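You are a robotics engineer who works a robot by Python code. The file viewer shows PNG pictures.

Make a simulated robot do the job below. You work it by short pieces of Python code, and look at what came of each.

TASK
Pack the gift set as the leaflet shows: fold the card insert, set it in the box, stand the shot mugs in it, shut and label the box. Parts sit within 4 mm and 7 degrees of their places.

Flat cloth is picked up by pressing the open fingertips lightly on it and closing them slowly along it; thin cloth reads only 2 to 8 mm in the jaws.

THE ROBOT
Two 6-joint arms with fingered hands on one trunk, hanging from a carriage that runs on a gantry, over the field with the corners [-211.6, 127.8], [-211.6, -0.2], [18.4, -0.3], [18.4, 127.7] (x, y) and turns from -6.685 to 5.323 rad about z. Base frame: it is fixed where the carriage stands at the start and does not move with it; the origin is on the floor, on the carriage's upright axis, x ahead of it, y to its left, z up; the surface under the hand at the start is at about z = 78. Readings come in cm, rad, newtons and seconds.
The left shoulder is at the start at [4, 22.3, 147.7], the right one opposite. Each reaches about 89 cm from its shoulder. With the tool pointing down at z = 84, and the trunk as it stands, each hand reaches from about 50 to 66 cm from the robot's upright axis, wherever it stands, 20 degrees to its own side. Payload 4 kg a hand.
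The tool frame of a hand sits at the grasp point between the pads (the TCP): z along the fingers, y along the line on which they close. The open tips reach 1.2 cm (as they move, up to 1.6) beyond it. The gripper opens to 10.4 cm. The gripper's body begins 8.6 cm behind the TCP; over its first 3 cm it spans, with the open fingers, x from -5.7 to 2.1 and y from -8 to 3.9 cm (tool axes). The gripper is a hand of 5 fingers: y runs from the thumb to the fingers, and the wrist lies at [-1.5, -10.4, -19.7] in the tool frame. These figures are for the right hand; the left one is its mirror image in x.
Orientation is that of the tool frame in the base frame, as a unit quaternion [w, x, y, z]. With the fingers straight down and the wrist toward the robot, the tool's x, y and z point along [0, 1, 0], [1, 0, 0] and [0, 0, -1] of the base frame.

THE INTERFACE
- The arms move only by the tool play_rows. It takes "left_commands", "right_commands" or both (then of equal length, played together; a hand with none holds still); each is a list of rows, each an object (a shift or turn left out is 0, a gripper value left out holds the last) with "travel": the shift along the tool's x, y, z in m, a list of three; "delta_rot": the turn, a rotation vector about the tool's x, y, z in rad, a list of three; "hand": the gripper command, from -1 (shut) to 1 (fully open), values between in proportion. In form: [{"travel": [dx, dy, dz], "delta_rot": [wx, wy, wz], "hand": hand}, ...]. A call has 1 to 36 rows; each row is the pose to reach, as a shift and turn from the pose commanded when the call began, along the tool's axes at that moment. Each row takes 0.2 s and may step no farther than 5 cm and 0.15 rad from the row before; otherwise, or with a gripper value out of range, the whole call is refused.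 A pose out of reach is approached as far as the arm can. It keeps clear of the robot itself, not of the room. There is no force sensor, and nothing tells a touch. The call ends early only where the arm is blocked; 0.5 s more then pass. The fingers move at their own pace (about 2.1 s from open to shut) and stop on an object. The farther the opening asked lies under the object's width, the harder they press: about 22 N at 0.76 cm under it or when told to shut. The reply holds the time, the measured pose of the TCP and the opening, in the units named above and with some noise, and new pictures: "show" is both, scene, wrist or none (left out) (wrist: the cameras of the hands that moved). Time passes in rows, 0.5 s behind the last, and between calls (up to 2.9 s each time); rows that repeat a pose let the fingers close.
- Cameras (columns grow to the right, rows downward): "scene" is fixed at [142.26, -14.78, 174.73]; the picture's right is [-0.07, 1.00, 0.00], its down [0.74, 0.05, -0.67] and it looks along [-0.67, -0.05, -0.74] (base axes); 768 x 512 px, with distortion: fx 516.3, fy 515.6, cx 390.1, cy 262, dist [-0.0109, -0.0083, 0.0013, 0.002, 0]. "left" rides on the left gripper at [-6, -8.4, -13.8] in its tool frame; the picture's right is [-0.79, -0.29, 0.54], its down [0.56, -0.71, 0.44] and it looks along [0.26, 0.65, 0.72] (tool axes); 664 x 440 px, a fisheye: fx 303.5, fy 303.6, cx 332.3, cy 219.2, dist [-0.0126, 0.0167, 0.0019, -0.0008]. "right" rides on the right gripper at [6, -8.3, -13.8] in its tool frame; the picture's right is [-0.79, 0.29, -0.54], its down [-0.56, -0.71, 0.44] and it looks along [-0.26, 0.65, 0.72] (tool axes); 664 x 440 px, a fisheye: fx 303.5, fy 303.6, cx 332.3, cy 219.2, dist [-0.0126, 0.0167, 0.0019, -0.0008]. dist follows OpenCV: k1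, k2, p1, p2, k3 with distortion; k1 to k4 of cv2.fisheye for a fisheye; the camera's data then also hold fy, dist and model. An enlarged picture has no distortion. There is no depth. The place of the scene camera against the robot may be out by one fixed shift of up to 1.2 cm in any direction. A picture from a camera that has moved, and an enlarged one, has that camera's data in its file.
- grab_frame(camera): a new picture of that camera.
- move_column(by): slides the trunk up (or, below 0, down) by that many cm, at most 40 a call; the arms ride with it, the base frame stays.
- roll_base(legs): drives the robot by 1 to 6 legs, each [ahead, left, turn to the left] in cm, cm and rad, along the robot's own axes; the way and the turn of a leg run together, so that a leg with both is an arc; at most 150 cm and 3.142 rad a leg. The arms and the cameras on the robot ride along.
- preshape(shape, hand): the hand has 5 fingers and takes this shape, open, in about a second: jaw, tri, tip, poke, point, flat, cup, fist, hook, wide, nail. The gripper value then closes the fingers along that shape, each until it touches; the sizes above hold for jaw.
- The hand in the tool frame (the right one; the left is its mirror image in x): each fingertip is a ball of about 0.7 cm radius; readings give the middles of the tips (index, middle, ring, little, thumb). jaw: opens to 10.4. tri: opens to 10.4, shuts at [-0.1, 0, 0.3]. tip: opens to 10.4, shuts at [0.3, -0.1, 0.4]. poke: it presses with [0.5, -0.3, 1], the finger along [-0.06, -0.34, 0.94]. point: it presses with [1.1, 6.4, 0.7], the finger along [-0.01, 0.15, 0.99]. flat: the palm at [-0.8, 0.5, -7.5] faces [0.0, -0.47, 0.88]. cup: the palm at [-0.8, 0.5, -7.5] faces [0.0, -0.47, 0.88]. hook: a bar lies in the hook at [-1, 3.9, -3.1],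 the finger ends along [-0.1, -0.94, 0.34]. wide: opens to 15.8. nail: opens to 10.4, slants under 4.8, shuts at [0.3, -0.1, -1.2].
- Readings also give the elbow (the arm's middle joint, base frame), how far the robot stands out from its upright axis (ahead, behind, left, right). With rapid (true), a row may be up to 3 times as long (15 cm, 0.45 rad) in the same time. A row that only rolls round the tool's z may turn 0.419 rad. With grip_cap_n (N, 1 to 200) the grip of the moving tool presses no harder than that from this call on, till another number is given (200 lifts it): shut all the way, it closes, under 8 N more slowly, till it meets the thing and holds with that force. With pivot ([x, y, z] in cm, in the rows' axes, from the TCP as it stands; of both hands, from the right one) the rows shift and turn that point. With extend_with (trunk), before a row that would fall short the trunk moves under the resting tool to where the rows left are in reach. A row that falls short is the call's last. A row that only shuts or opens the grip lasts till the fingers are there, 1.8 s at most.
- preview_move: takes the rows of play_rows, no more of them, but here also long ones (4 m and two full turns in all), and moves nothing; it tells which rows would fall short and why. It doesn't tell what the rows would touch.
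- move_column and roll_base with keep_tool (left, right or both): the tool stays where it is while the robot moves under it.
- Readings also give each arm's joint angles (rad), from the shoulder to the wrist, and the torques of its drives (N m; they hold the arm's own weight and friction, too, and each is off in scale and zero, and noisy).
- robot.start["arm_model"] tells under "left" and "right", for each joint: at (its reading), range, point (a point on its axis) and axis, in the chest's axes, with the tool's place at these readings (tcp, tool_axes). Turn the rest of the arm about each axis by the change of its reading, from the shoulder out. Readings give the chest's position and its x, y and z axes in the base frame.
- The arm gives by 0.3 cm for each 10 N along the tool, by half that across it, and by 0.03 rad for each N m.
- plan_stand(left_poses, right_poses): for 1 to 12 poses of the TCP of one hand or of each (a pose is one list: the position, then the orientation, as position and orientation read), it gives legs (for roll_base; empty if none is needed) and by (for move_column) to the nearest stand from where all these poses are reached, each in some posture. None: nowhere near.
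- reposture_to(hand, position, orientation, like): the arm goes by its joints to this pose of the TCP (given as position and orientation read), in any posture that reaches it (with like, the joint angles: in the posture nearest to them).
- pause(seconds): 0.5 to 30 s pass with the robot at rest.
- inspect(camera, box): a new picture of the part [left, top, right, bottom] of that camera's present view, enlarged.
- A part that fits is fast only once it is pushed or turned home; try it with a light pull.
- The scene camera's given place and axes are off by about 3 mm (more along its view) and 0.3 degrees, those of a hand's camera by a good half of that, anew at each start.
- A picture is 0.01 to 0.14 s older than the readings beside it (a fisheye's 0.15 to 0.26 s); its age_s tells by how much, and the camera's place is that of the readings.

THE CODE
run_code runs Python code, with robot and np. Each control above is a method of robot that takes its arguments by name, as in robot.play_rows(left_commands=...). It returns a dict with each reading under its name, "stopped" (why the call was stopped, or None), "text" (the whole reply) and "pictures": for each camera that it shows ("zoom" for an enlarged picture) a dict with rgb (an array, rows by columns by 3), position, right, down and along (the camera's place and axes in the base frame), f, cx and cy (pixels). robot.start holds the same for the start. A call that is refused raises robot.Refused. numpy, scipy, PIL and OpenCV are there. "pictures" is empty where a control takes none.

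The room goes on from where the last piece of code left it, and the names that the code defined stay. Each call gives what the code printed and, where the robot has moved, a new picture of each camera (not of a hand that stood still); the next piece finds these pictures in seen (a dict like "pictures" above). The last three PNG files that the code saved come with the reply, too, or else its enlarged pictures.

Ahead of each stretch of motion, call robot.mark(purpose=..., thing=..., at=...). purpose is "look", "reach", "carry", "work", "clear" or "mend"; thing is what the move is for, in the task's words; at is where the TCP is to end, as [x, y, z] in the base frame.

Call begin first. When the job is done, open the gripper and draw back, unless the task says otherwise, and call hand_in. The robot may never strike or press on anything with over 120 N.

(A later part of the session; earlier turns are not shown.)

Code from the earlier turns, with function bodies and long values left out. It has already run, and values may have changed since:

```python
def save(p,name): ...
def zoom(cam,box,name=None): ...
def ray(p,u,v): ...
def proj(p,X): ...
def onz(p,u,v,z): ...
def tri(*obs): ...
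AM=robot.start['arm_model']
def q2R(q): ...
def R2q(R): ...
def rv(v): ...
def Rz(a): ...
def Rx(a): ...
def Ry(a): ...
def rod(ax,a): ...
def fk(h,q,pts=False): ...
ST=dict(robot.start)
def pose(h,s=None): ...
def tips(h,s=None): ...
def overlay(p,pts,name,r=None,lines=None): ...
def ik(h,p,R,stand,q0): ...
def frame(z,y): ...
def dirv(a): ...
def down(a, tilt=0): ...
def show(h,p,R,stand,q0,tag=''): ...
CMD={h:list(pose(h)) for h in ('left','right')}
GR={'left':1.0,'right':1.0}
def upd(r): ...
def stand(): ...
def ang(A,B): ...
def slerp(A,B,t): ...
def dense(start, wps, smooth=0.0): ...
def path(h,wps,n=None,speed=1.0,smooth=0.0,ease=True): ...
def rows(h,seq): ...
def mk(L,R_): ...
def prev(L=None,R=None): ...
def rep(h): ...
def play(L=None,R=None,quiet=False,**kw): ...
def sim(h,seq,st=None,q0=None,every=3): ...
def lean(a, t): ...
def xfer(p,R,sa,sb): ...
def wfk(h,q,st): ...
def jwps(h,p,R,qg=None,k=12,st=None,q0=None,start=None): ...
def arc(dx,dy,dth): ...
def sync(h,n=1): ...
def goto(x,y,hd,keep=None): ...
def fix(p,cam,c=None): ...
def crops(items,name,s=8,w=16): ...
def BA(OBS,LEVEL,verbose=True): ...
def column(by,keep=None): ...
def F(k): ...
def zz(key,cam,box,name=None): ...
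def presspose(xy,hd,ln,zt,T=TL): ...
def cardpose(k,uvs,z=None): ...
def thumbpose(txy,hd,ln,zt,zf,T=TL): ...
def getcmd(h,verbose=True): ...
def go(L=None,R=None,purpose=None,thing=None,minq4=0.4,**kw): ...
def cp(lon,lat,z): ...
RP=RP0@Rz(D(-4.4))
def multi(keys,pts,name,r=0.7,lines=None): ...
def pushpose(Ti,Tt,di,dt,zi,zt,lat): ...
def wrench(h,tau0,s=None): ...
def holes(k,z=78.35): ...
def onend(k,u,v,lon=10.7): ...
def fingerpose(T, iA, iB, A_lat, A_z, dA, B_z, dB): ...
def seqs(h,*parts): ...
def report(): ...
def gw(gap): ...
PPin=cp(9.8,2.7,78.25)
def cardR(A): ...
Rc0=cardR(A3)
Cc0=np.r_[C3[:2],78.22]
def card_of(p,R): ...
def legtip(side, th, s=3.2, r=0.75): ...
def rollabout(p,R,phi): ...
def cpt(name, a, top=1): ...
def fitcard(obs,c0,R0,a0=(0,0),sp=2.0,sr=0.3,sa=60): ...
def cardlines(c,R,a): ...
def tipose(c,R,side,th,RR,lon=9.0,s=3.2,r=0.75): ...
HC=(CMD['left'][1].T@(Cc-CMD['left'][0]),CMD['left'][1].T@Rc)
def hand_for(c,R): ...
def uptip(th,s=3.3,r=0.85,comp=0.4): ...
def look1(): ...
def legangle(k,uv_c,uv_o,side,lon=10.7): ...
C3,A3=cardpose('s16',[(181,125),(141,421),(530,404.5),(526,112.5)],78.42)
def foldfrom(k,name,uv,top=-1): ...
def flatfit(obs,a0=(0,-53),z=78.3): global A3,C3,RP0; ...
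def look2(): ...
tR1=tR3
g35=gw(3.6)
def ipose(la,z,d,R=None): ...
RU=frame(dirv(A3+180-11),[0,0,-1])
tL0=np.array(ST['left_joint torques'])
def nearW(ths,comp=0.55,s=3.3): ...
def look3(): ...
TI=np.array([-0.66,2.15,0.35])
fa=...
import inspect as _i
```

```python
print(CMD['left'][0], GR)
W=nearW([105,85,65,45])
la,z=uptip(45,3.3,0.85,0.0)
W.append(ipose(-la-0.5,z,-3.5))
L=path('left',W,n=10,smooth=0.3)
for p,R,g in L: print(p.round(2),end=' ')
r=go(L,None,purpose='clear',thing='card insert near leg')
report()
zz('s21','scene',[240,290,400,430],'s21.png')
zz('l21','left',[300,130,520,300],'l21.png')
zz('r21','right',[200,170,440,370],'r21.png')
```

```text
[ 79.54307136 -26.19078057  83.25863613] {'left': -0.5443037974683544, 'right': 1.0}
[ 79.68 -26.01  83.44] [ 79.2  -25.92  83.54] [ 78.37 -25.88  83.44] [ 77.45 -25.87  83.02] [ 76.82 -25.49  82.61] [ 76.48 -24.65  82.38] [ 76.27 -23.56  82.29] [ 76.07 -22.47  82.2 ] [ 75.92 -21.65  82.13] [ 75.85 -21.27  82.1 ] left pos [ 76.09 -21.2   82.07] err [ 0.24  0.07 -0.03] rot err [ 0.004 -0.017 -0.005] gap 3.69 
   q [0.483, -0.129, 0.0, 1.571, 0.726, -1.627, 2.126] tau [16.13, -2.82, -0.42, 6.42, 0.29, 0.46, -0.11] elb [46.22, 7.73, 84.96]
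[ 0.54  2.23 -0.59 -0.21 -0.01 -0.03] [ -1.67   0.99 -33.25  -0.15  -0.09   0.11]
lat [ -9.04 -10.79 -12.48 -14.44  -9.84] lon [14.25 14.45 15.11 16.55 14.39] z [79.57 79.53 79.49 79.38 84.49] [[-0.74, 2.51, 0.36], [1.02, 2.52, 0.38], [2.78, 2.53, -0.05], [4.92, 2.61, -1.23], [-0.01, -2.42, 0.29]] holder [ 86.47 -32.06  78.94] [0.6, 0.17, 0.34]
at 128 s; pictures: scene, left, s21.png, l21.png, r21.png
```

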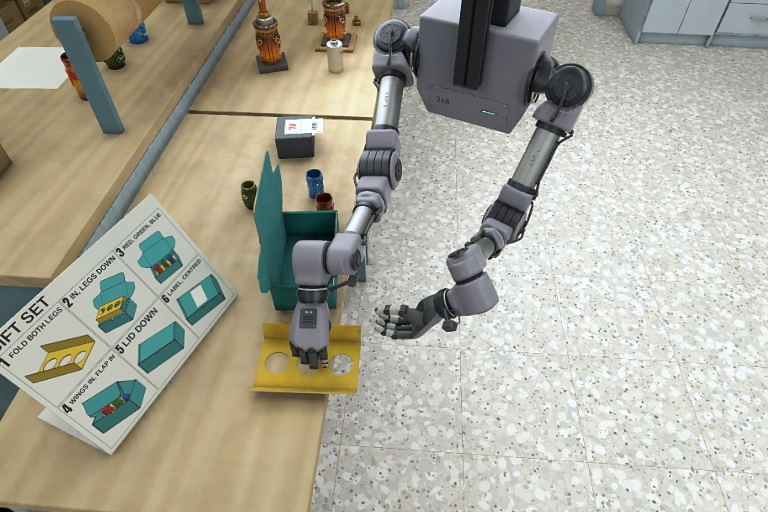

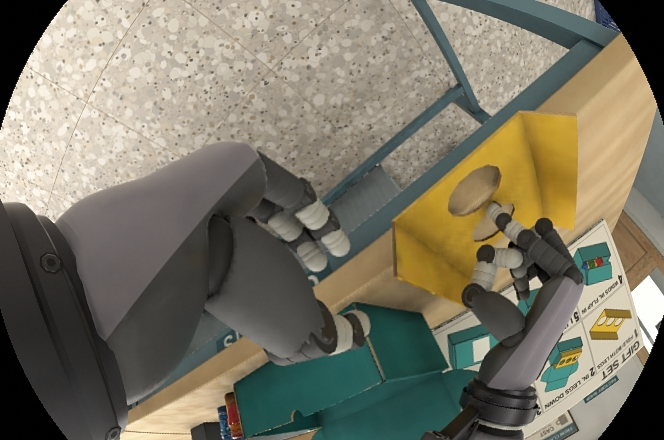

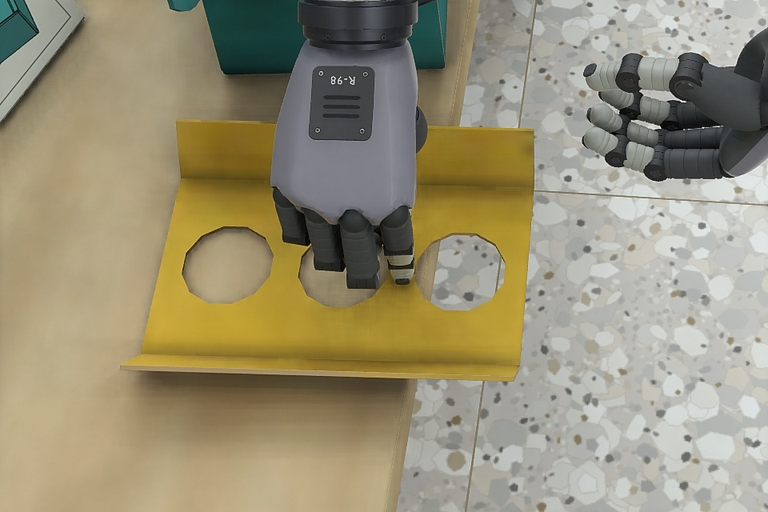

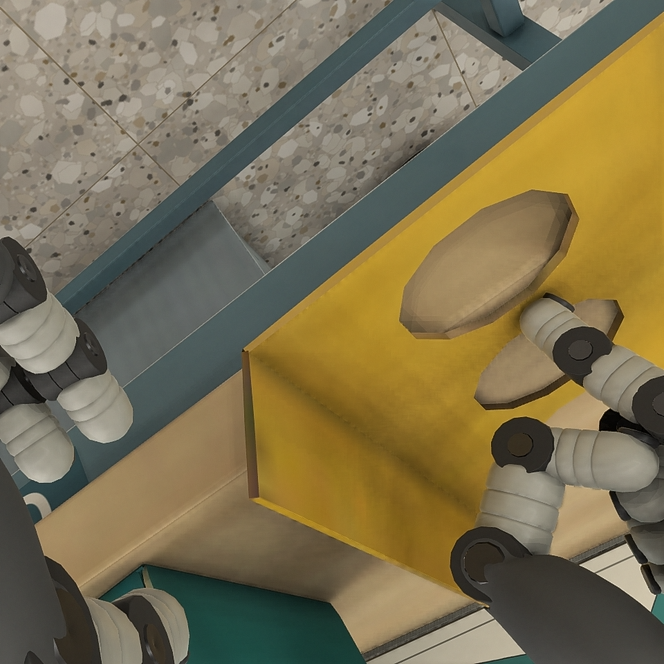

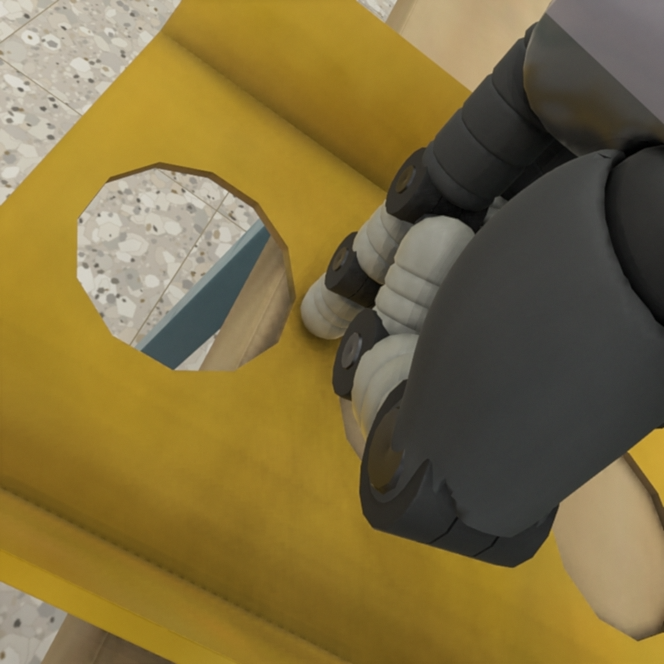

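```python
print(foldfrom('s21','noB',(177,121),-1), foldfrom('s21','noB',(177,121),1))
print(foldfrom('s20','noB',(164,181),1), foldfrom('s20','noB',(166,179),-1))
print(legangle('l21',(243,351),(250,497),-1))
zz('l22','left',[460,90,620,250],'l22.png')
```

```text
(np.float64(63.3), array([0., 0.])) (np.float64(59.9), array([0., 0.]))
(np.float64(122.5), array([-0.2, -0. ])) (np.float64(124.1), array([-2. , -0.1]))
(np.float64(63.7), array([-6.35, 78.17]), array([-8.09, 81.7 ]))
at 128 s; pictures: l22.png
```

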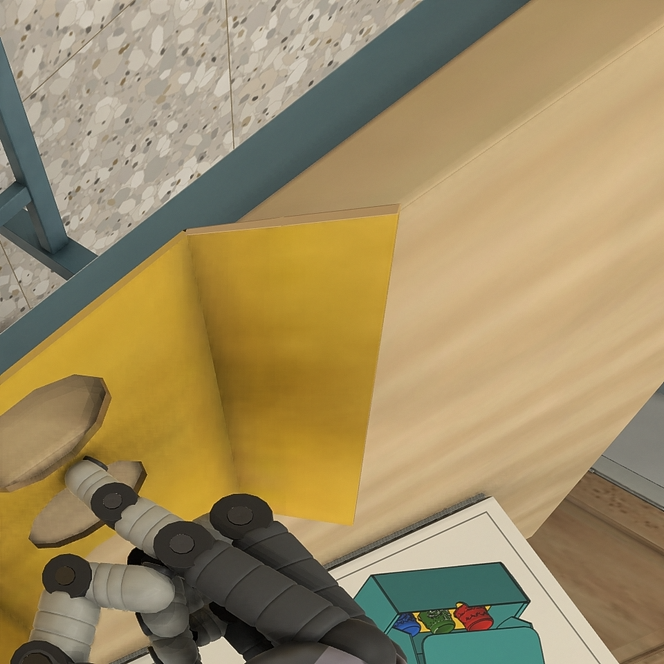

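```python
print(legangle('l22',(186,229),(398,205),1))
print(legangle('l22',(188,235),(397,213),1))
print(np.degrees(np.arctan2(CMD['right'][1][1,1],CMD['right'][1][0,1])), CMD['right'])
print(ST['right_fingertips'], ST.keys())
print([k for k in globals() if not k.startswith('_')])
```

```text
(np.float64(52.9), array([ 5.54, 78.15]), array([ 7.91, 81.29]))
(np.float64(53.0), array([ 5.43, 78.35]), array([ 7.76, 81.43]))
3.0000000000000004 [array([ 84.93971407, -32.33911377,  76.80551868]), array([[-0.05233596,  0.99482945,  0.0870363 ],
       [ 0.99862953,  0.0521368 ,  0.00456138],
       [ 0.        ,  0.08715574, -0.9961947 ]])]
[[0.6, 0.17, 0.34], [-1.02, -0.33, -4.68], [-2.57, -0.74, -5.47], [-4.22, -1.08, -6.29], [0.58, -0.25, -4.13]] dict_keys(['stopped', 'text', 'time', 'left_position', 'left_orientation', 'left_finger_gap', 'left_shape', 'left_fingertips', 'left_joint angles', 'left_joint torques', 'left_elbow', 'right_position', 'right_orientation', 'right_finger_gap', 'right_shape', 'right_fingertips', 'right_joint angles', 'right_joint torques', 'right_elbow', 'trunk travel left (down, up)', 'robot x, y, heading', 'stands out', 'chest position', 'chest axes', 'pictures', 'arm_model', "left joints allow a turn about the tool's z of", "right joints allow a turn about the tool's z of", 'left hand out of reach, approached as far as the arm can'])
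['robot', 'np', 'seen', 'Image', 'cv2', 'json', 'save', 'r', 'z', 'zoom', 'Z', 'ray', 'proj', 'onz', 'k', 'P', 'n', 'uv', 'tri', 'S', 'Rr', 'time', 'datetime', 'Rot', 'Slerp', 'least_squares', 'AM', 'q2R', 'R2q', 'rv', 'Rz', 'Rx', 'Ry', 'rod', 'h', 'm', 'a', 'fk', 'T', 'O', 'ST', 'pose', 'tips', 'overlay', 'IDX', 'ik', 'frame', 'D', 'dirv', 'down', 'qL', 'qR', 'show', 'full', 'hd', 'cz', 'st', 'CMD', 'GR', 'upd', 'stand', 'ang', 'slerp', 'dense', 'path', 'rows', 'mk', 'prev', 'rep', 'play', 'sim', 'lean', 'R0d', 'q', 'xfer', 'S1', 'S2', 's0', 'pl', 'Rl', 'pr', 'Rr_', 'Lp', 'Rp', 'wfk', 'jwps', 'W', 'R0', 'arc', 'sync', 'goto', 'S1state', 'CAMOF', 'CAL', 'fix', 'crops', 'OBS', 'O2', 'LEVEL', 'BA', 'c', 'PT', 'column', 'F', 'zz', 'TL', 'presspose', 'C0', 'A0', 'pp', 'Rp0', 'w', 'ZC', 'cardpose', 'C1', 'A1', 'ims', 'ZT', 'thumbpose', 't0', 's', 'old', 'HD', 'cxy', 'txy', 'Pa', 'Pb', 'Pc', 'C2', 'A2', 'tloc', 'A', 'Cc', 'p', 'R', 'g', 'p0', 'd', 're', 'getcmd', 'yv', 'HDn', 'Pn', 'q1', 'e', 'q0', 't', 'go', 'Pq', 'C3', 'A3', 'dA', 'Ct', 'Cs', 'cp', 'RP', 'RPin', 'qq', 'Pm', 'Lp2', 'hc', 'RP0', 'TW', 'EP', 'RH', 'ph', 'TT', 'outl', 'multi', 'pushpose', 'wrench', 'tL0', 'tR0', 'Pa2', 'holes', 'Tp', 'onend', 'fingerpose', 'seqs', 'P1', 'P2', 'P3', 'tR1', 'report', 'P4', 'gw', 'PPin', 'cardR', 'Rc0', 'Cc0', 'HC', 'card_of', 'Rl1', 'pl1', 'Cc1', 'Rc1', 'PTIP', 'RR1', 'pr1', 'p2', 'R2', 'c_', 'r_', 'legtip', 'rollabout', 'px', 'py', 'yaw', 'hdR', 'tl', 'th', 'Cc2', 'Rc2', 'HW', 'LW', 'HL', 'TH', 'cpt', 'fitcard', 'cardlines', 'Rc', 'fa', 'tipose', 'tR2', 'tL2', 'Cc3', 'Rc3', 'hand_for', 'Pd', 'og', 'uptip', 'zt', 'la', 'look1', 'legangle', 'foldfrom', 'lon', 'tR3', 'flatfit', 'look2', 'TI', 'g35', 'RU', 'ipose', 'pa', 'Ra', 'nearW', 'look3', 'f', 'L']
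at 128 s; pictures: none, as the robot has not moved
```

```python
print(RP.round(3)); print(HC); print(PPin[0], PPin[1].round(3))
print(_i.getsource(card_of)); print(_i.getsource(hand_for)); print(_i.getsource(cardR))
print(np.degrees(np.arctan2(RU[1,2],RU[0,2])), np.degrees(np.arctan2(RP[1,2],RP[0,2])), np.degrees(np.arctan2(PPin[1][1,2],PPin[1][0,2])))
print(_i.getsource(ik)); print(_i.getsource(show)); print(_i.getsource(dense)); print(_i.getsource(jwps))
for j in AM['left']:
    if not j.startswith('_'): print(j, AM['left'][j])
```

```text
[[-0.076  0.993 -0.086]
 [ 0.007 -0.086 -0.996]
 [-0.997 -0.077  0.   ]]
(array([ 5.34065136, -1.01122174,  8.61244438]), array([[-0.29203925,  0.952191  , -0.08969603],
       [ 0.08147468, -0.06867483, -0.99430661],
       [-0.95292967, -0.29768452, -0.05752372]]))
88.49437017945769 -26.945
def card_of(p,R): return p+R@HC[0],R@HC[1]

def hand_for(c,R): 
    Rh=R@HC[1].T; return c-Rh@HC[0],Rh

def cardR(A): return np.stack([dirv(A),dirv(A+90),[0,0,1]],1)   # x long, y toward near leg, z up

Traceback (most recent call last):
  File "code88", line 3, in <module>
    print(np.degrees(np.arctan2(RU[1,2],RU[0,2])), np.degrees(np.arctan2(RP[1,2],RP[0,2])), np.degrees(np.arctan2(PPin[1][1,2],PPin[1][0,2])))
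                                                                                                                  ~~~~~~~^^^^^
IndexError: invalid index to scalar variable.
at 128 s; pictures: none, as the robot has not moved
```

```python
print(PPin, Rc0, Cc0)
for j in AM['left']:
    if not j.startswith('_'): print(j, AM['left'][j])
print(stand())
```

```text
[ 88.49437018 -26.94452391  78.25      ] [[ 0.08565185 -0.99632513  0.        ]
 [ 0.99632513  0.08565185  0.        ]
 [ 0.          0.          1.        ]] [ 84.96490417 -36.47725015  78.22      ]
at [0.37106, 0.36879, 0.0, 1.39574, 0.39305, -1.13377, -0.06946]
range [[-1.15192, 2.96706], [-0.40143, 2.56563], [0.0, 0.0], [0.03491, 2.51327], [-2.86234, 2.86234], [-2.00713, 2.00713], [-3.00197, 3.00197]]
point [[4.0, 15.24, 0.0], [4.0, 22.3, 0.0], [7.49, 26.02, -8.97], [18.46, 34.7, -28.81], [28.63, 36.4, -29.56], [48.8, 43.96, -25.5], [52.11, 43.96, -29.9]]
axis [[0.0, -1.0, 0.0], [0.9319, 0.0, 0.3626], [0.0, 0.0, 0.0], [0.1307, -0.9328, -0.3359], [-0.9766, -0.0628, -0.2057], [0.0553, -0.9976, 0.0417], [-0.6017, 0.0, 0.7987]]
slides [False, False, False, False, False, False, False]
tcp [59.24, 42.46, -45.23]
tool_axes [[0.0001, 1.0, 0.0001], [1.0, -0.0001, -0.0001], [-0.0001, 0.0001, -1.0]]
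(18.41, -0.13, -0.406, 113.69)
at 128 s; pictures: none, as the robot has not moved
```

```python
def ll(X): return np.array([(X-C3)@dirv(A3),(X-C3)@dirv(A3-90),X[2]]).round(2)
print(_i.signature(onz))
print(ll(onz(F('l21'),243,351,78.1)), ll(onz(F('l22'),186,229,78.1)), ll(onz(F('l21'),250,354,78.33)), ll(onz(F('l22'),188,235,78.33)))
H=[(400,320),(404,290),(434,248),(484,210),(531,190),(566,194),(579,221),(570,254),(541,290),(494,321),(447,338),(413,337)]
Hh=np.array([ll(onz(F('l21'),u,v,78.33)) for u,v in H]);print(Hh[:,:2].T,Hh.mean(0))
# scene cam
for uv in [(534,189),(521,367),(181,179),(143,355)]: print(ll(onz(F('s21'),*uv,78.33)))
RPn=frame(dirv(A3-180+14),[0,0,-1])
tgt=cp(10.0,-0.1,78.25)-RPn@np.array([0,0,0.33])
W=[(tgt+dirv(A3)*3.0,RPn,gw(4.0)),(tgt,RPn,gw(2.5))]
L=path('left',W,n=12,smooth=0.5)
sim('left',L)
for p,R,g in L: print(ll(p),ll(p+R@[-0.74,2.5,0.4]),ll(p+R@[0,-2.5,0.3]))
```

```text
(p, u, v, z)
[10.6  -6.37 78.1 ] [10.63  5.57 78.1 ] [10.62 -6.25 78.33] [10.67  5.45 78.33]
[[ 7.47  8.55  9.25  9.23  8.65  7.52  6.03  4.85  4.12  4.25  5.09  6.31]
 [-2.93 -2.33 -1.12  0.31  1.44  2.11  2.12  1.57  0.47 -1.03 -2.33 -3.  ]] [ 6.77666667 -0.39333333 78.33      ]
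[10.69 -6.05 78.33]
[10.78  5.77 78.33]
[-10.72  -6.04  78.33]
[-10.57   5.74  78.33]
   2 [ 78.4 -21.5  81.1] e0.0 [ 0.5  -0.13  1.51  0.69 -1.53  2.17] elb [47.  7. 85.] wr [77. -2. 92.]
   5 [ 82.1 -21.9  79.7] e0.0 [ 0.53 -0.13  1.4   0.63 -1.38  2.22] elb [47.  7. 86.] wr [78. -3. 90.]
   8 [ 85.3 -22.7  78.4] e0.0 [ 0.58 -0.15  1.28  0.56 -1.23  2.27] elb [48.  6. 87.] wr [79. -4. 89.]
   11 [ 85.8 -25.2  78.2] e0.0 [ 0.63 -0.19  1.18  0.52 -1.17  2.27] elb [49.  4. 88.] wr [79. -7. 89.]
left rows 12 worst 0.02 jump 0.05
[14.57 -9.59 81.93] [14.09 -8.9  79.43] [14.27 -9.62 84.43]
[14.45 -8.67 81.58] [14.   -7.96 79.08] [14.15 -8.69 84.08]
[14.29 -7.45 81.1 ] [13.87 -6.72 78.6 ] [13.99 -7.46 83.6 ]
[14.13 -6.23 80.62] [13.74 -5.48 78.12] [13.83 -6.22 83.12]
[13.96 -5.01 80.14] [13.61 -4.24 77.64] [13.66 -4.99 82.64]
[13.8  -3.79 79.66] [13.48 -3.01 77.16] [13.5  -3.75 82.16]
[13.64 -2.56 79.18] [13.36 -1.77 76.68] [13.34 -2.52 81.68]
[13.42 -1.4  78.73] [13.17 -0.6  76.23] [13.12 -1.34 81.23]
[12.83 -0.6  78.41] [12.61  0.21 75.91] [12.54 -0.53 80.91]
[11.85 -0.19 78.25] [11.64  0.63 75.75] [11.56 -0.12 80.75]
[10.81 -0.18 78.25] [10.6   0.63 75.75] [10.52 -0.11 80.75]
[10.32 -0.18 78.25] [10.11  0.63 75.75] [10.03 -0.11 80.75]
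at 128 s; pictures: none, as the robot has not moved
```

```python
tgt=cp(9.95,-0.1,78.25)-RPn@np.array([0,0,0.33])
W=[(tgt+dirv(A3)*3.0,RPn,gw(3.6)),(tgt,RPn,gw(2.4))]
L=path('left',W,n=9,smooth=0.5)
L+=[(tgt,RPn,gw(2.4))]
r=go(L,None,purpose='reach',thing='card insert')
print(ll(pose('left')[0]),[ll(t) for t in tips('left')])
zz('s22','scene',[240,290,400,430],'s22.png')
zz('l23','left',[250,130,450,330],'l23.png')
```

```text
left pos [ 86.08 -25.08  78.32] err [0.24 0.17 0.07] rot err [-0.004 -0.022 -0.003] gap 2.39 
   q [0.621, -0.187, 0.0, 1.18, 0.525, -1.154, 2.255] tau [18.58, -3.72, -0.49, 7.33, -0.05, 0.44, -0.07] elb [48.45, 4.2, 87.83]
[1.043e+01 6.000e-02 7.832e+01] [array([10.33,  0.88, 76.75]), array([ 9.73, -0.76, 76.53]), array([ 9.67, -2.65, 76.23]), array([10.4 , -4.69, 76.22]), array([1.035e+01, 2.000e-02, 7.984e+01])]
at 130 s; pictures: scene, left, s22.png, l23.png
```

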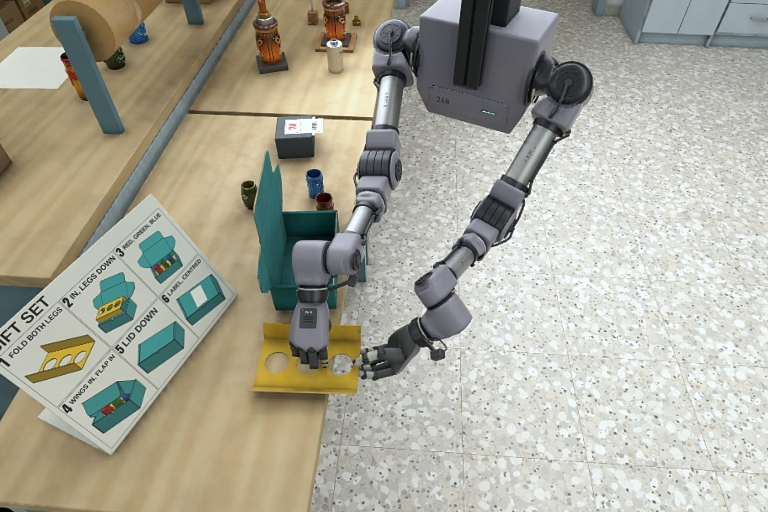

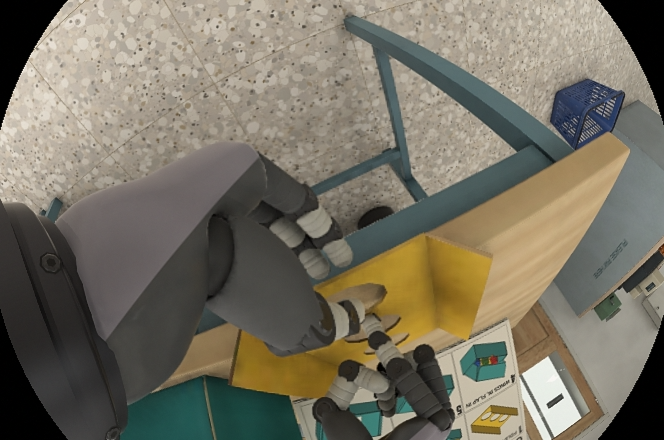

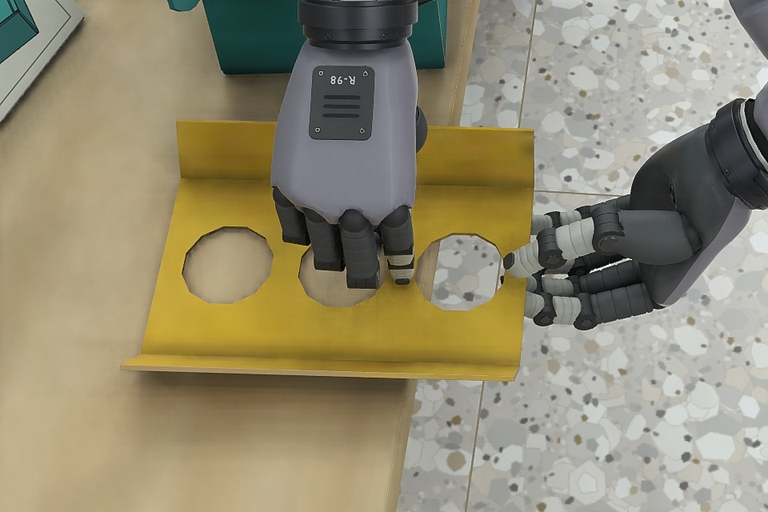

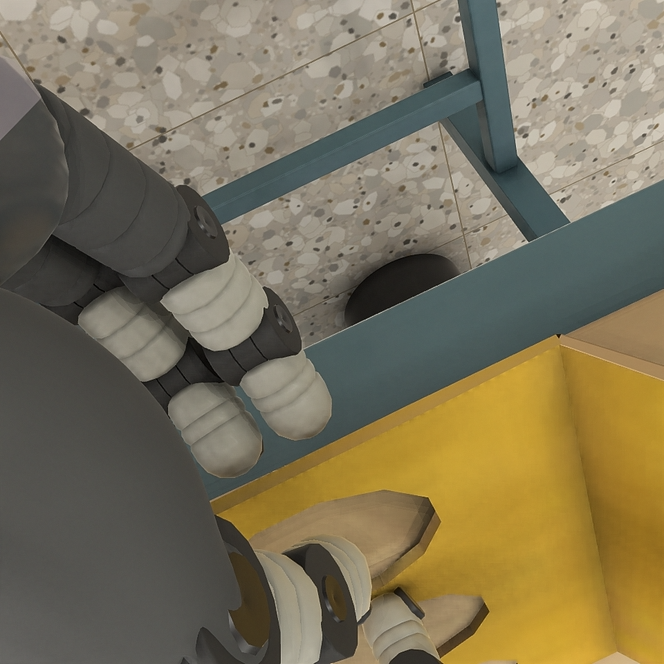

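```python
print(ST['left_fingertips'])
tgt2=tgt-dirv(A3)*0.2-dirv(A3-90)*0.15
L=[(tgt2,RPn,gw(1.6)),(tgt2,RPn,gw(0.8)),(tgt2,RPn,-1),(tgt2,RPn,-1),(tgt2,RPn,-1)]
r=go(L,None,purpose='reach',thing='card insert')
np.set_printoptions(suppress=True)
print(ST['left_fingertips'])
print(ll(pose('left')[0]),[ll(t) for t in tips('left')])
report()
zz('s22','scene',[240,290,400,430],'s22.png')
zz('l23','left',[250,170,450,370],'l23.png')
```

```text
[[-0.74, 1.59, 0.28], [1.0, 1.78, 0.46], [2.86, 2.03, 0.07], [4.66, 2.0, -1.13], [0.03, -1.52, 0.08]]
left pos [ 85.97 -25.44  78.3 ] err [0.27 0.01 0.05] rot err [-0.002 -0.023 -0.005] gap 0.6 
   q [0.621, -0.194, 0.0, 1.178, 0.515, -1.148, 2.255] tau [19.91, -4.28, -0.5, 8.33, 0.19, 0.76, -0.04] elb [48.22, 3.97, 87.85]
[[-0.61, 0.71, 0.3], [1.05, 0.82, 0.25], [2.58, 0.81, -0.08], [4.52, 0.73, -1.23], [-0.06, -0.43, 0.0]]
[10.07 -0.06 78.3 ] [array([ 9.92,  0.62, 77.61]), array([ 9.58, -1.  , 77.46]), array([ 9.54, -2.57, 77.43]), array([10.19, -4.72, 77.46]), array([10.09, -0.01, 78.73])]
[-0.11  1.86  4.45  0.14  0.12  0.01] [ -1.18   0.83 -33.48  -0.13  -0.08   0.11]
lat [ 0.62 -1.   -2.57 -4.72 -0.01] lon [ 9.92  9.58  9.54 10.19 10.09] z [77.61 77.46 77.43 77.46 78.73] [[-0.61, 0.71, 0.3], [1.05, 0.82, 0.25], [2.58, 0.81, -0.08], [4.52, 0.73, -1.23], [-0.06, -0.43, 0.0]] holder [ 86.6  -32.06  78.96] [0.6, 0.33, 0.34]
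at 132 s; pictures: scene, left, s22.png, l23.png
```

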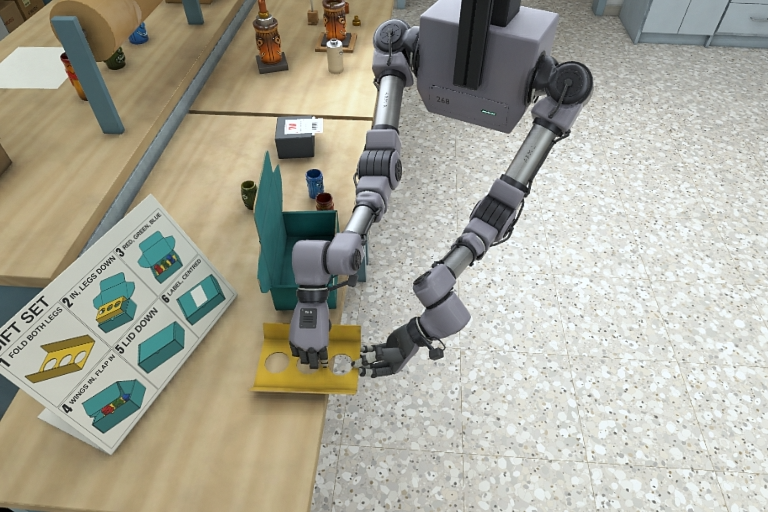

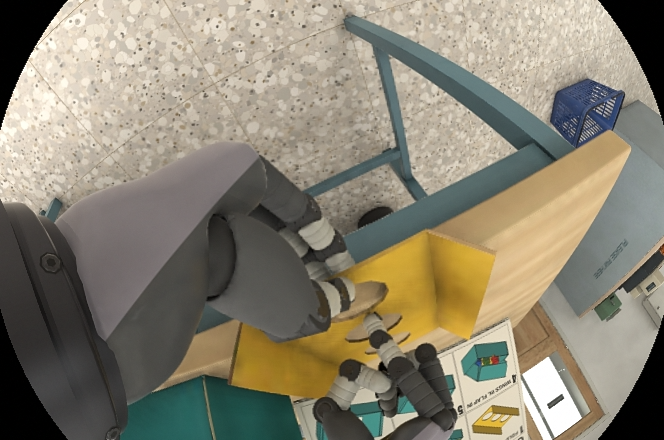

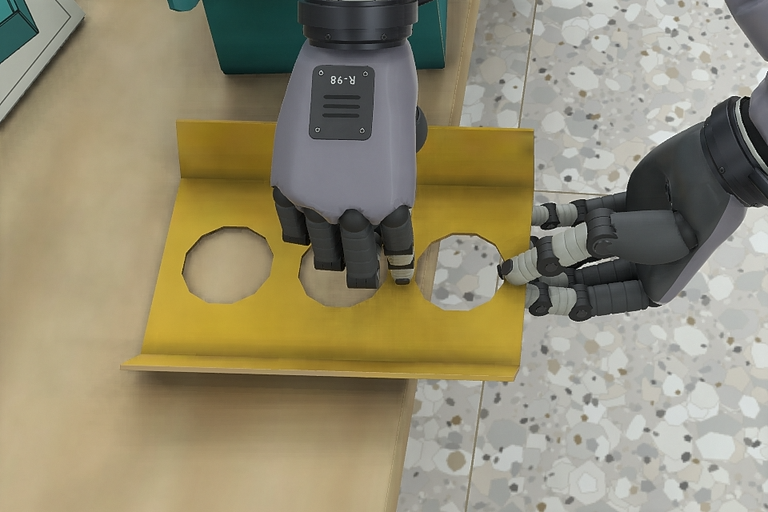

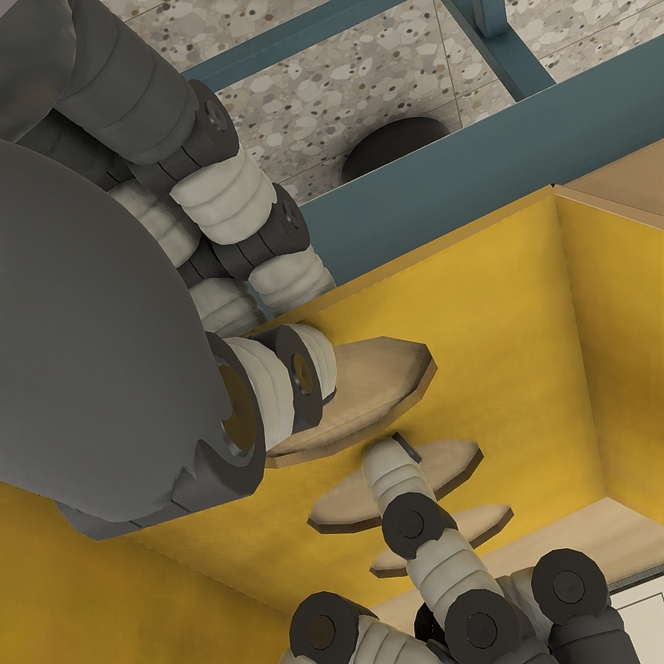

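```python
RD=down(A3-90,0)
pr_,Rr0=pose('right')
W=[(pr_+[0,0,0.15],CMD['right'][1]),(pr_+[0,0,1.5],CMD['right'][1]),(cp(1.0,0.6,84.5),RD)]
Rs=path('right',W,n=8,smooth=0.2)
q=sim('right',Rs)
show('right',cp(1.0,0.9,79),RD,stand(),q)
r=go(None,Rs,purpose='reach',thing='card insert legs')
r=upd(robot.preshape(shape='wide',hand='right'));GR['right']=1.0
print(ST['right_fingertips'],ST['right_finger_gap'])
print(ST['left_fingertips'],[ll(t) for t in tips('left')])
zz('s23','scene',[240,290,400,430],'s23.png')
zz('l24','left',[200,100,600,440],'l24.png')
```

```text
2 [ 86.1 -32.6  79.3] e0.0 [ 1.   -0.31  0.66  0.01 -0.97 -0.26] elb [ 44. -24.  99.] wr [ 74. -35.  98.]
   5 [ 86.7 -33.8  83.1] e0.0 [ 1.14 -0.29  0.54  0.02 -1.03 -0.23] elb [ 46. -25. 103.] wr [ 76. -36. 102.]
   7 [ 87.  -34.5  84.5] e0.0 [ 1.24 -0.28  0.39  0.04 -1.01 -0.21] elb [ 47. -26. 106.] wr [ 77. -36. 104.]
right rows 8 worst 0.01 jump 0.09
 right err 1.20 q [ 1.13 -0.28  0.45  0.01 -0.95 -0.22] elb [ 46. -26. 102.] wr [ 75. -36.  99.]
MODEL right 7 e 0.0 [ 1.24 -0.28  0.    0.39  0.04 -1.01 -0.21]
[[1.41, 8.15, -1.48], [-1.11, 8.27, -1.38], [-3.26, 7.7, -1.41], [-5.9, 7.16, -3.23], [0.21, -7.28, -0.4]] 14.62
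[[-0.61, 0.71, 0.3], [1.05, 0.82, 0.25], [2.58, 0.81, -0.08], [4.51, 0.83, -1.2], [0.16, -0.57, 0.12]] [array([ 9.7 ,  0.29, 77.56]), array([ 9.36, -1.34, 77.42]), array([ 9.33, -2.9 , 77.4 ]), array([ 9.97, -5.04, 77.34]), array([ 9.7 , -0.53, 78.83])]
at 134 s; pictures: scene, right, left, s23.png, l24.png
```

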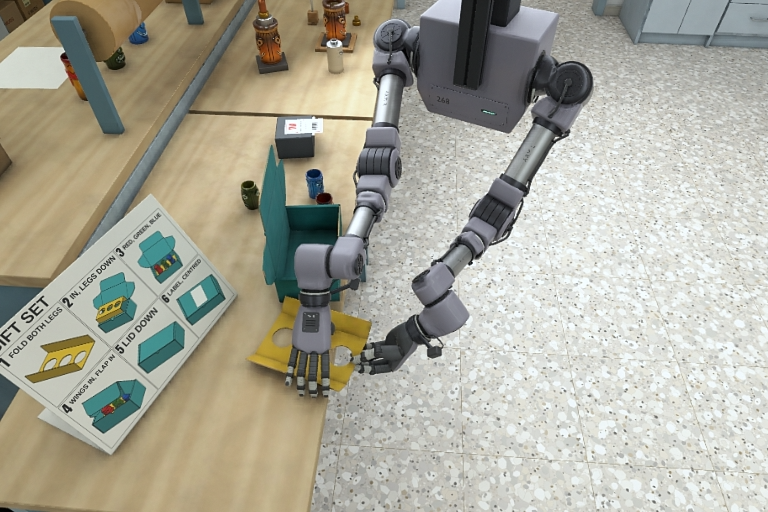

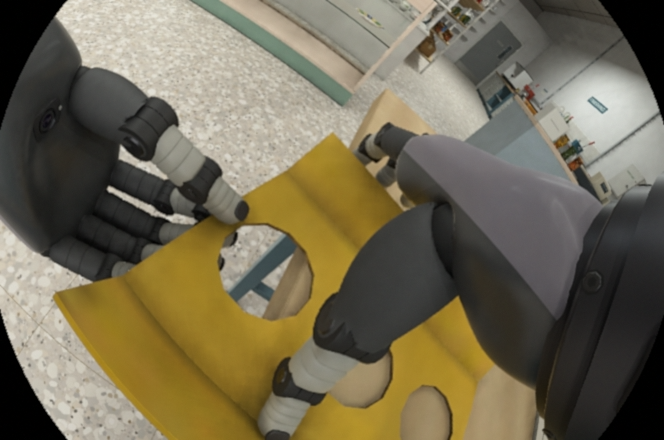

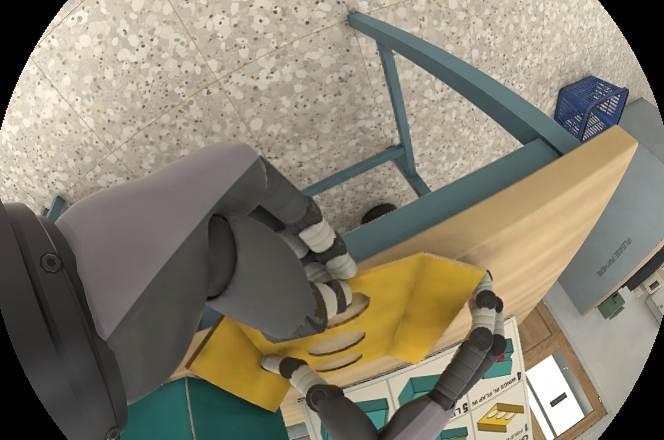

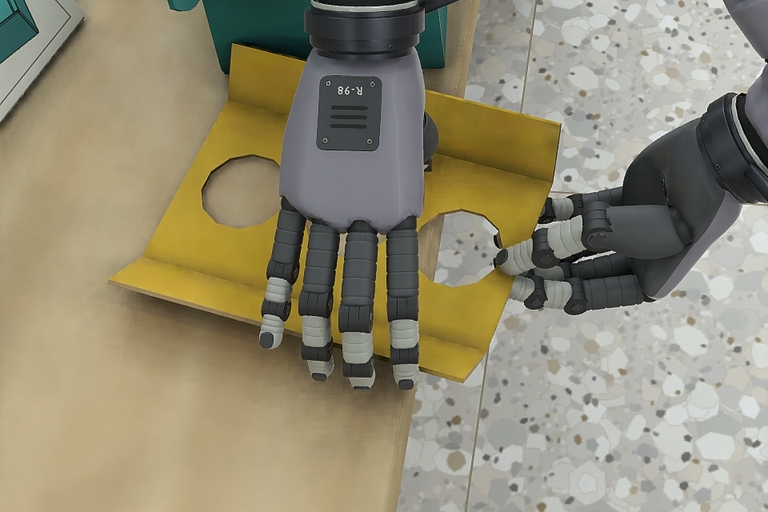

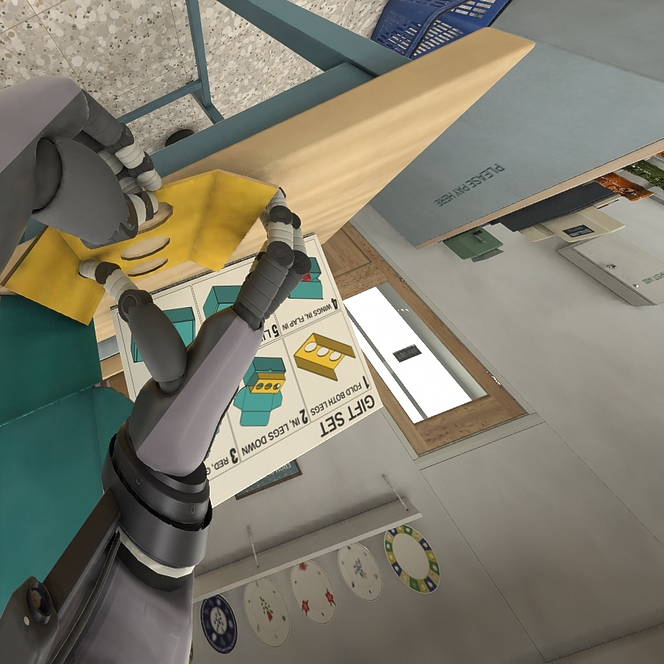

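```python
r=upd(robot.grab_frame(camera='scene'))
rep('left');rep('right');print(ST['right_fingertips'],ST['left_fingertips'])
print('R tips',[ll(t) for t in tips('right')]);print('L tips',[ll(t) for t in tips('left')])
report()
zz('s24','scene',[240,290,400,430],'s24.png')
zz('s25','scene',[200,130,400,330],'s25.png')
zz('r24','right',[0,0,664,440],'r24.png')
```

```text
left pos [ 85.65 -25.67  78.26] err [-0.05 -0.22  0.01] rot err [-0.004 -0.019 -0.009] gap 0.5 
   q [0.618, -0.199, 0.0, 1.18, 0.518, -1.154, 2.253] tau [22.11, 3.91, -0.44, 8.86, -1.8, 2.07, 0.45] elb [48.13, 4.09, 88.18]
right pos [ 86.09 -32.33  79.03] err [1.15 0.01 2.22] rot err [ 0.004 -0.003 -0.006] gap 14.62 
   q [0.986, -0.312, 0.0, 0.674, 0.007, -0.967, -0.257] tau [0.64, 4.31, 0.02, -2.58, -1.27, -3.85, -0.8] elb [43.82, -23.68, 98.06]
[[1.41, 8.15, -1.48], [-1.11, 8.27, -1.38], [-3.26, 7.7, -1.41], [-5.9, 7.16, -3.23], [0.21, -7.28, -0.4]] [[-0.61, 0.71, 0.3], [1.05, 0.82, 0.25], [2.58, 0.81, -0.08], [4.51, 0.83, -1.2], [0.16, -0.57, 0.12]]
R tips [array([ 4.65,  7.76, 81.25]), array([ 2.13,  7.91, 81.15]), array([-0.02,  7.36, 81.12]), array([-2.67,  6.68, 82.87]), array([ 3.33, -7.49, 78.77])]
L tips [array([ 9.7 ,  0.29, 77.56]), array([ 9.36, -1.34, 77.42]), array([ 9.33, -2.9 , 77.4 ]), array([ 9.97, -5.04, 77.34]), array([ 9.7 , -0.53, 78.83])]
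[ 9.61  9.12  3.62  0.21  0.25 -0.08] [-11.73  -4.97 -23.49  -0.07  -0.24   0.34]
lat [ 0.29 -1.34 -2.9  -5.04 -0.53] lon [9.7  9.36 9.33 9.97 9.7 ] z [77.56 77.42 77.4  77.34 78.83] [[-0.61, 0.71, 0.3], [1.05, 0.82, 0.25], [2.58, 0.81, -0.08], [4.51, 0.83, -1.2], [0.16, -0.57, 0.12]] holder [ 94.   -30.56  81.25] [1.41, 8.15, -1.48]
at 134 s; pictures: s24.png, s25.png, r24.png
```

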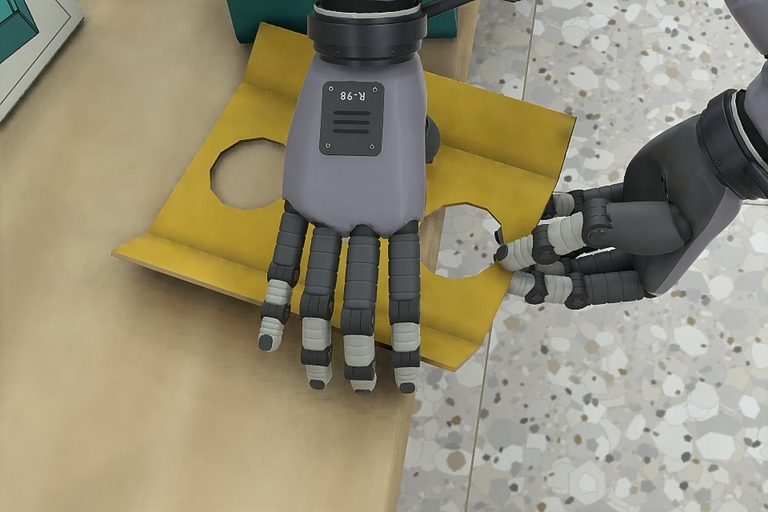

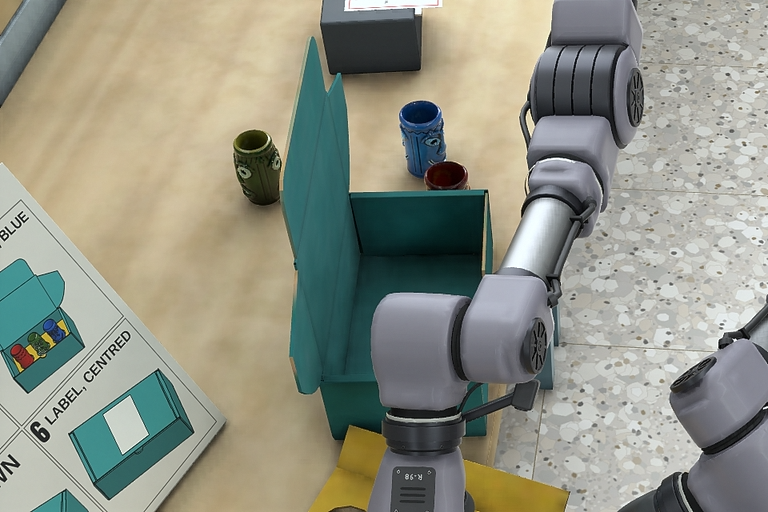

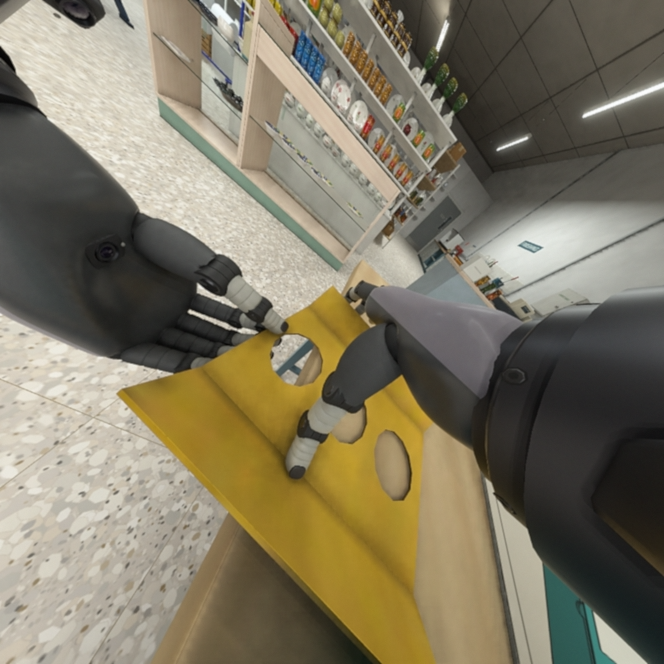

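```python
r=upd(robot.pause(seconds=0.5))
rep('left');rep('right');print(ST['right_fingertips'],ST['left_fingertips'])
print('R tips',[ll(t) for t in tips('right')]);print('L tips',[ll(t) for t in tips('left')])
print(wrench('left',tL0),wrench('right',tR1))
zz('s24','scene',[240,290,400,430])
zz('s26','scene',[325,335,385,385],'s26.png')
zz('r24','right',[0,0,664,440]);zz('r25','right',[150,150,330,330],'r25.png')
zz('l25','left',[160,200,520,440],'l25.png')
```

```text
left pos [ 85.35 -25.68  78.25] err [-0.35 -0.23  0.  ] rot err [ 0.001 -0.014 -0.01 ] gap 0.33 
   q [0.621, -0.201, 0.0, 1.18, 0.513, -1.161, 2.257] tau [21.64, 4.02, -0.35, 8.76, -2.01, 2.35, 0.49] elb [48.33, 3.81, 88.09]
right pos [ 85.39 -32.22  77.79] err [0.45 0.12 0.98] rot err [ 0.     0.022 -0.011] gap 15.71 
   q [0.99, -0.312, 0.0, 0.639, -0.01, -0.956, -0.241] tau [10.48, 1.26, 0.0, 2.55, -1.41, -1.42, -0.56] elb [44.09, -23.43, 98.13]
[[1.36, 8.55, -1.68], [-0.97, 8.62, -1.61], [-3.35, 8.5, -1.98], [-5.94, 7.74, -3.95], [0.06, -8.6, -1.52]] [[-0.58, 0.66, 0.32], [1.04, 0.67, 0.29], [2.54, 0.65, 0.0], [4.54, 0.68, -1.21], [0.12, -0.45, 0.06]]
R tips [array([ 4.7 ,  7.52, 80.02]), array([ 2.37,  7.6 , 79.96]), array([-0.01,  7.46, 80.31]), array([-2.61,  6.58, 82.23]), array([ 3.36, -9.58, 78.75])]
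L tips [array([ 9.68, -0.04, 77.6 ]), array([ 9.33, -1.62, 77.57]), array([ 9.27, -3.15, 77.56]), array([ 9.98, -5.38, 77.5 ]), array([ 9.77, -0.8 , 78.7 ])]
[11.32  8.14  2.41  0.18  0.18 -0.01] [ -4.74  -4.23 -13.09  -0.17  -0.14   0.24]
at 134 s; pictures: scene, right, s26.png, r25.png, l25.png
```

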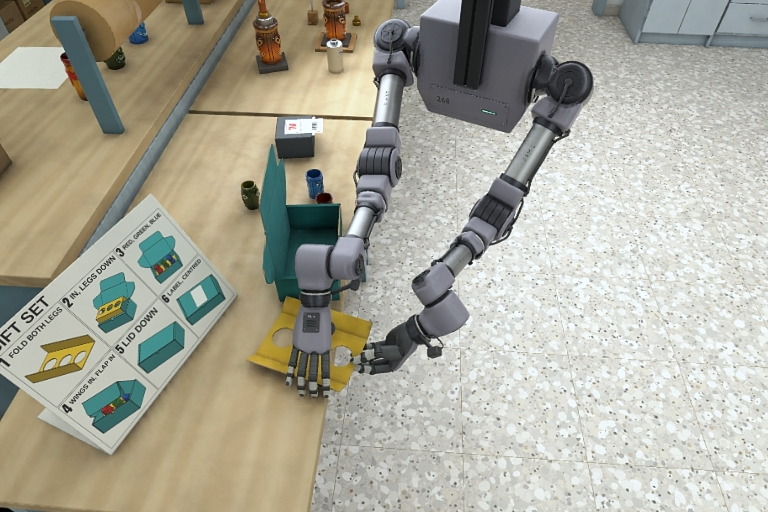

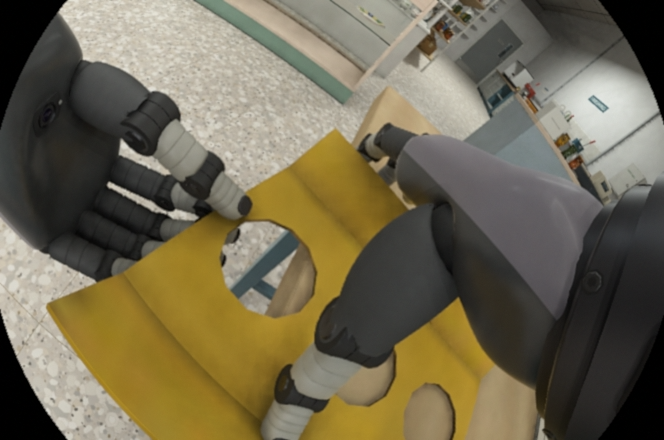

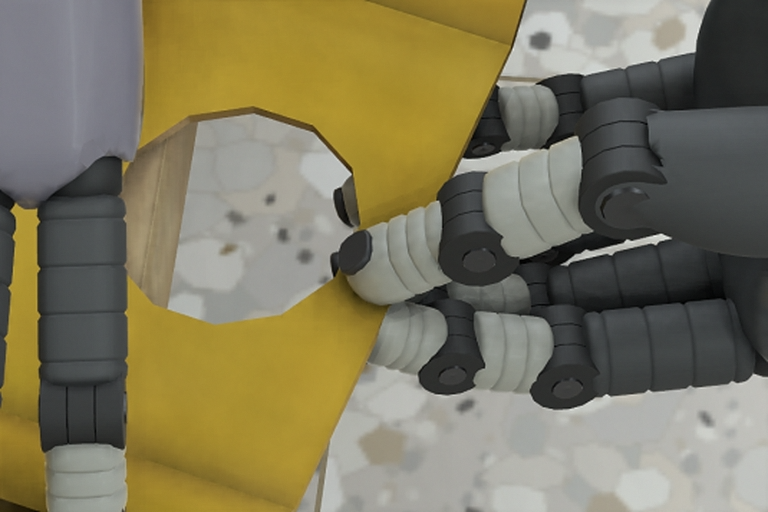

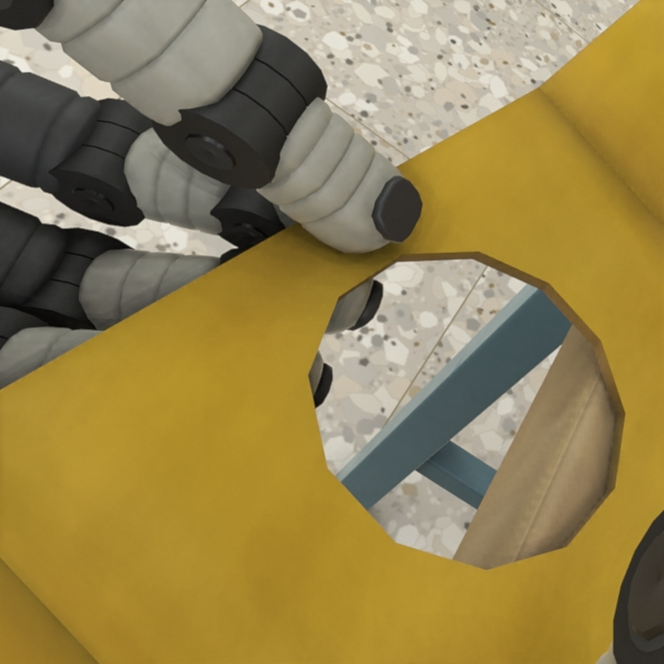

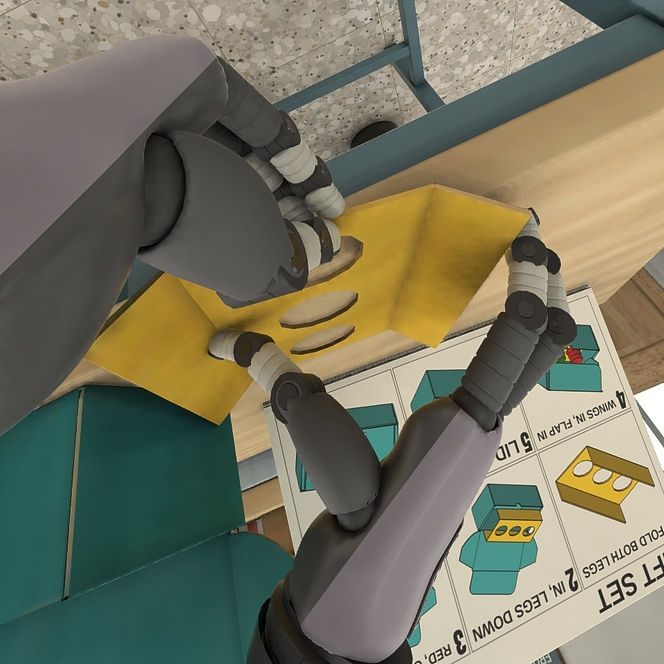

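```python
obs=[('s24','noB',260,22),('s24','noF',577,117),('s24','ncF',560,178),('s24','ncB',243,82),('s24','foB',112,252),('s24','fcB',148,232),('s24','foF',456,371),
('l25','fcF',434,190),('l25','foF',530,211),('l25','foB',437,348),('l25','fcB',390,329),('l25','noB',219,425),('l25','noF',85,359)]
Cc4,Rc4,fa4=fitcard(obs,np.array([83.3,-35,78.1]),cardR(73),(-50,-53),sp=3)
print(np.degrees(np.arctan2(Rc4[1,0],Rc4[0,0])),Rc4[:,2])
overlay(F('s24'),list(tips('right'))+list(tips('left')),'o1.png',r=0.7,lines=cardlines(Cc4,Rc4,fa4))
overlay(F('l25'),list(tips('right'))+list(tips('left')),'o2.png',r=0.7,lines=cardlines(Cc4,Rc4,fa4))
print(((tips('left')-Cc4)@Rc4).round(2));print(((tips('right')-Cc4)@Rc4).round(2))
print(getcmd('right'),CMD['right'][0]+np.array(ST['right_fingertips'])@CMD['right'][1].T)
```

```text
centre [ 81.73 -35.62  78.08] d [-1.57 -0.62 -0.02] rot [-1.9 -0.1  1.1] folds [-43.8 -34.5] res 3.6
74.06360579698297 [-0.03276974  0.00730444  0.99943624]
[[10.59 -1.4  -0.55]
 [ 9.76 -0.01 -0.54]
 [ 9.23  1.42 -0.49]
 [ 9.21  3.76 -0.47]
 [10.44 -0.69  0.57]]
[[  8.21 -10.21   1.58]
 [  6.02 -11.01   1.49]
 [  3.72 -11.64   1.83]
 [  0.98 -11.67   3.75]
 [  1.61   5.65   0.85]]
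[[ 93.3 -30.5  79.2]
 [ 93.5 -32.9  79.1]
 [ 93.5 -35.3  79.5]
 [ 92.7 -37.9  81.4]
 [ 76.3 -32.7  77.5]] [[ 93.22810797 -30.54287106  79.22430737]
 [ 93.42578135 -32.865709    79.16067464]
 [ 93.39875796 -35.25039142  79.51880799]
 [ 92.6067762  -37.8854518   81.41507318]
 [ 76.24874549 -32.73450579  77.57019523]]
at 134 s; pictures: scene, o1.png, o2.png
```

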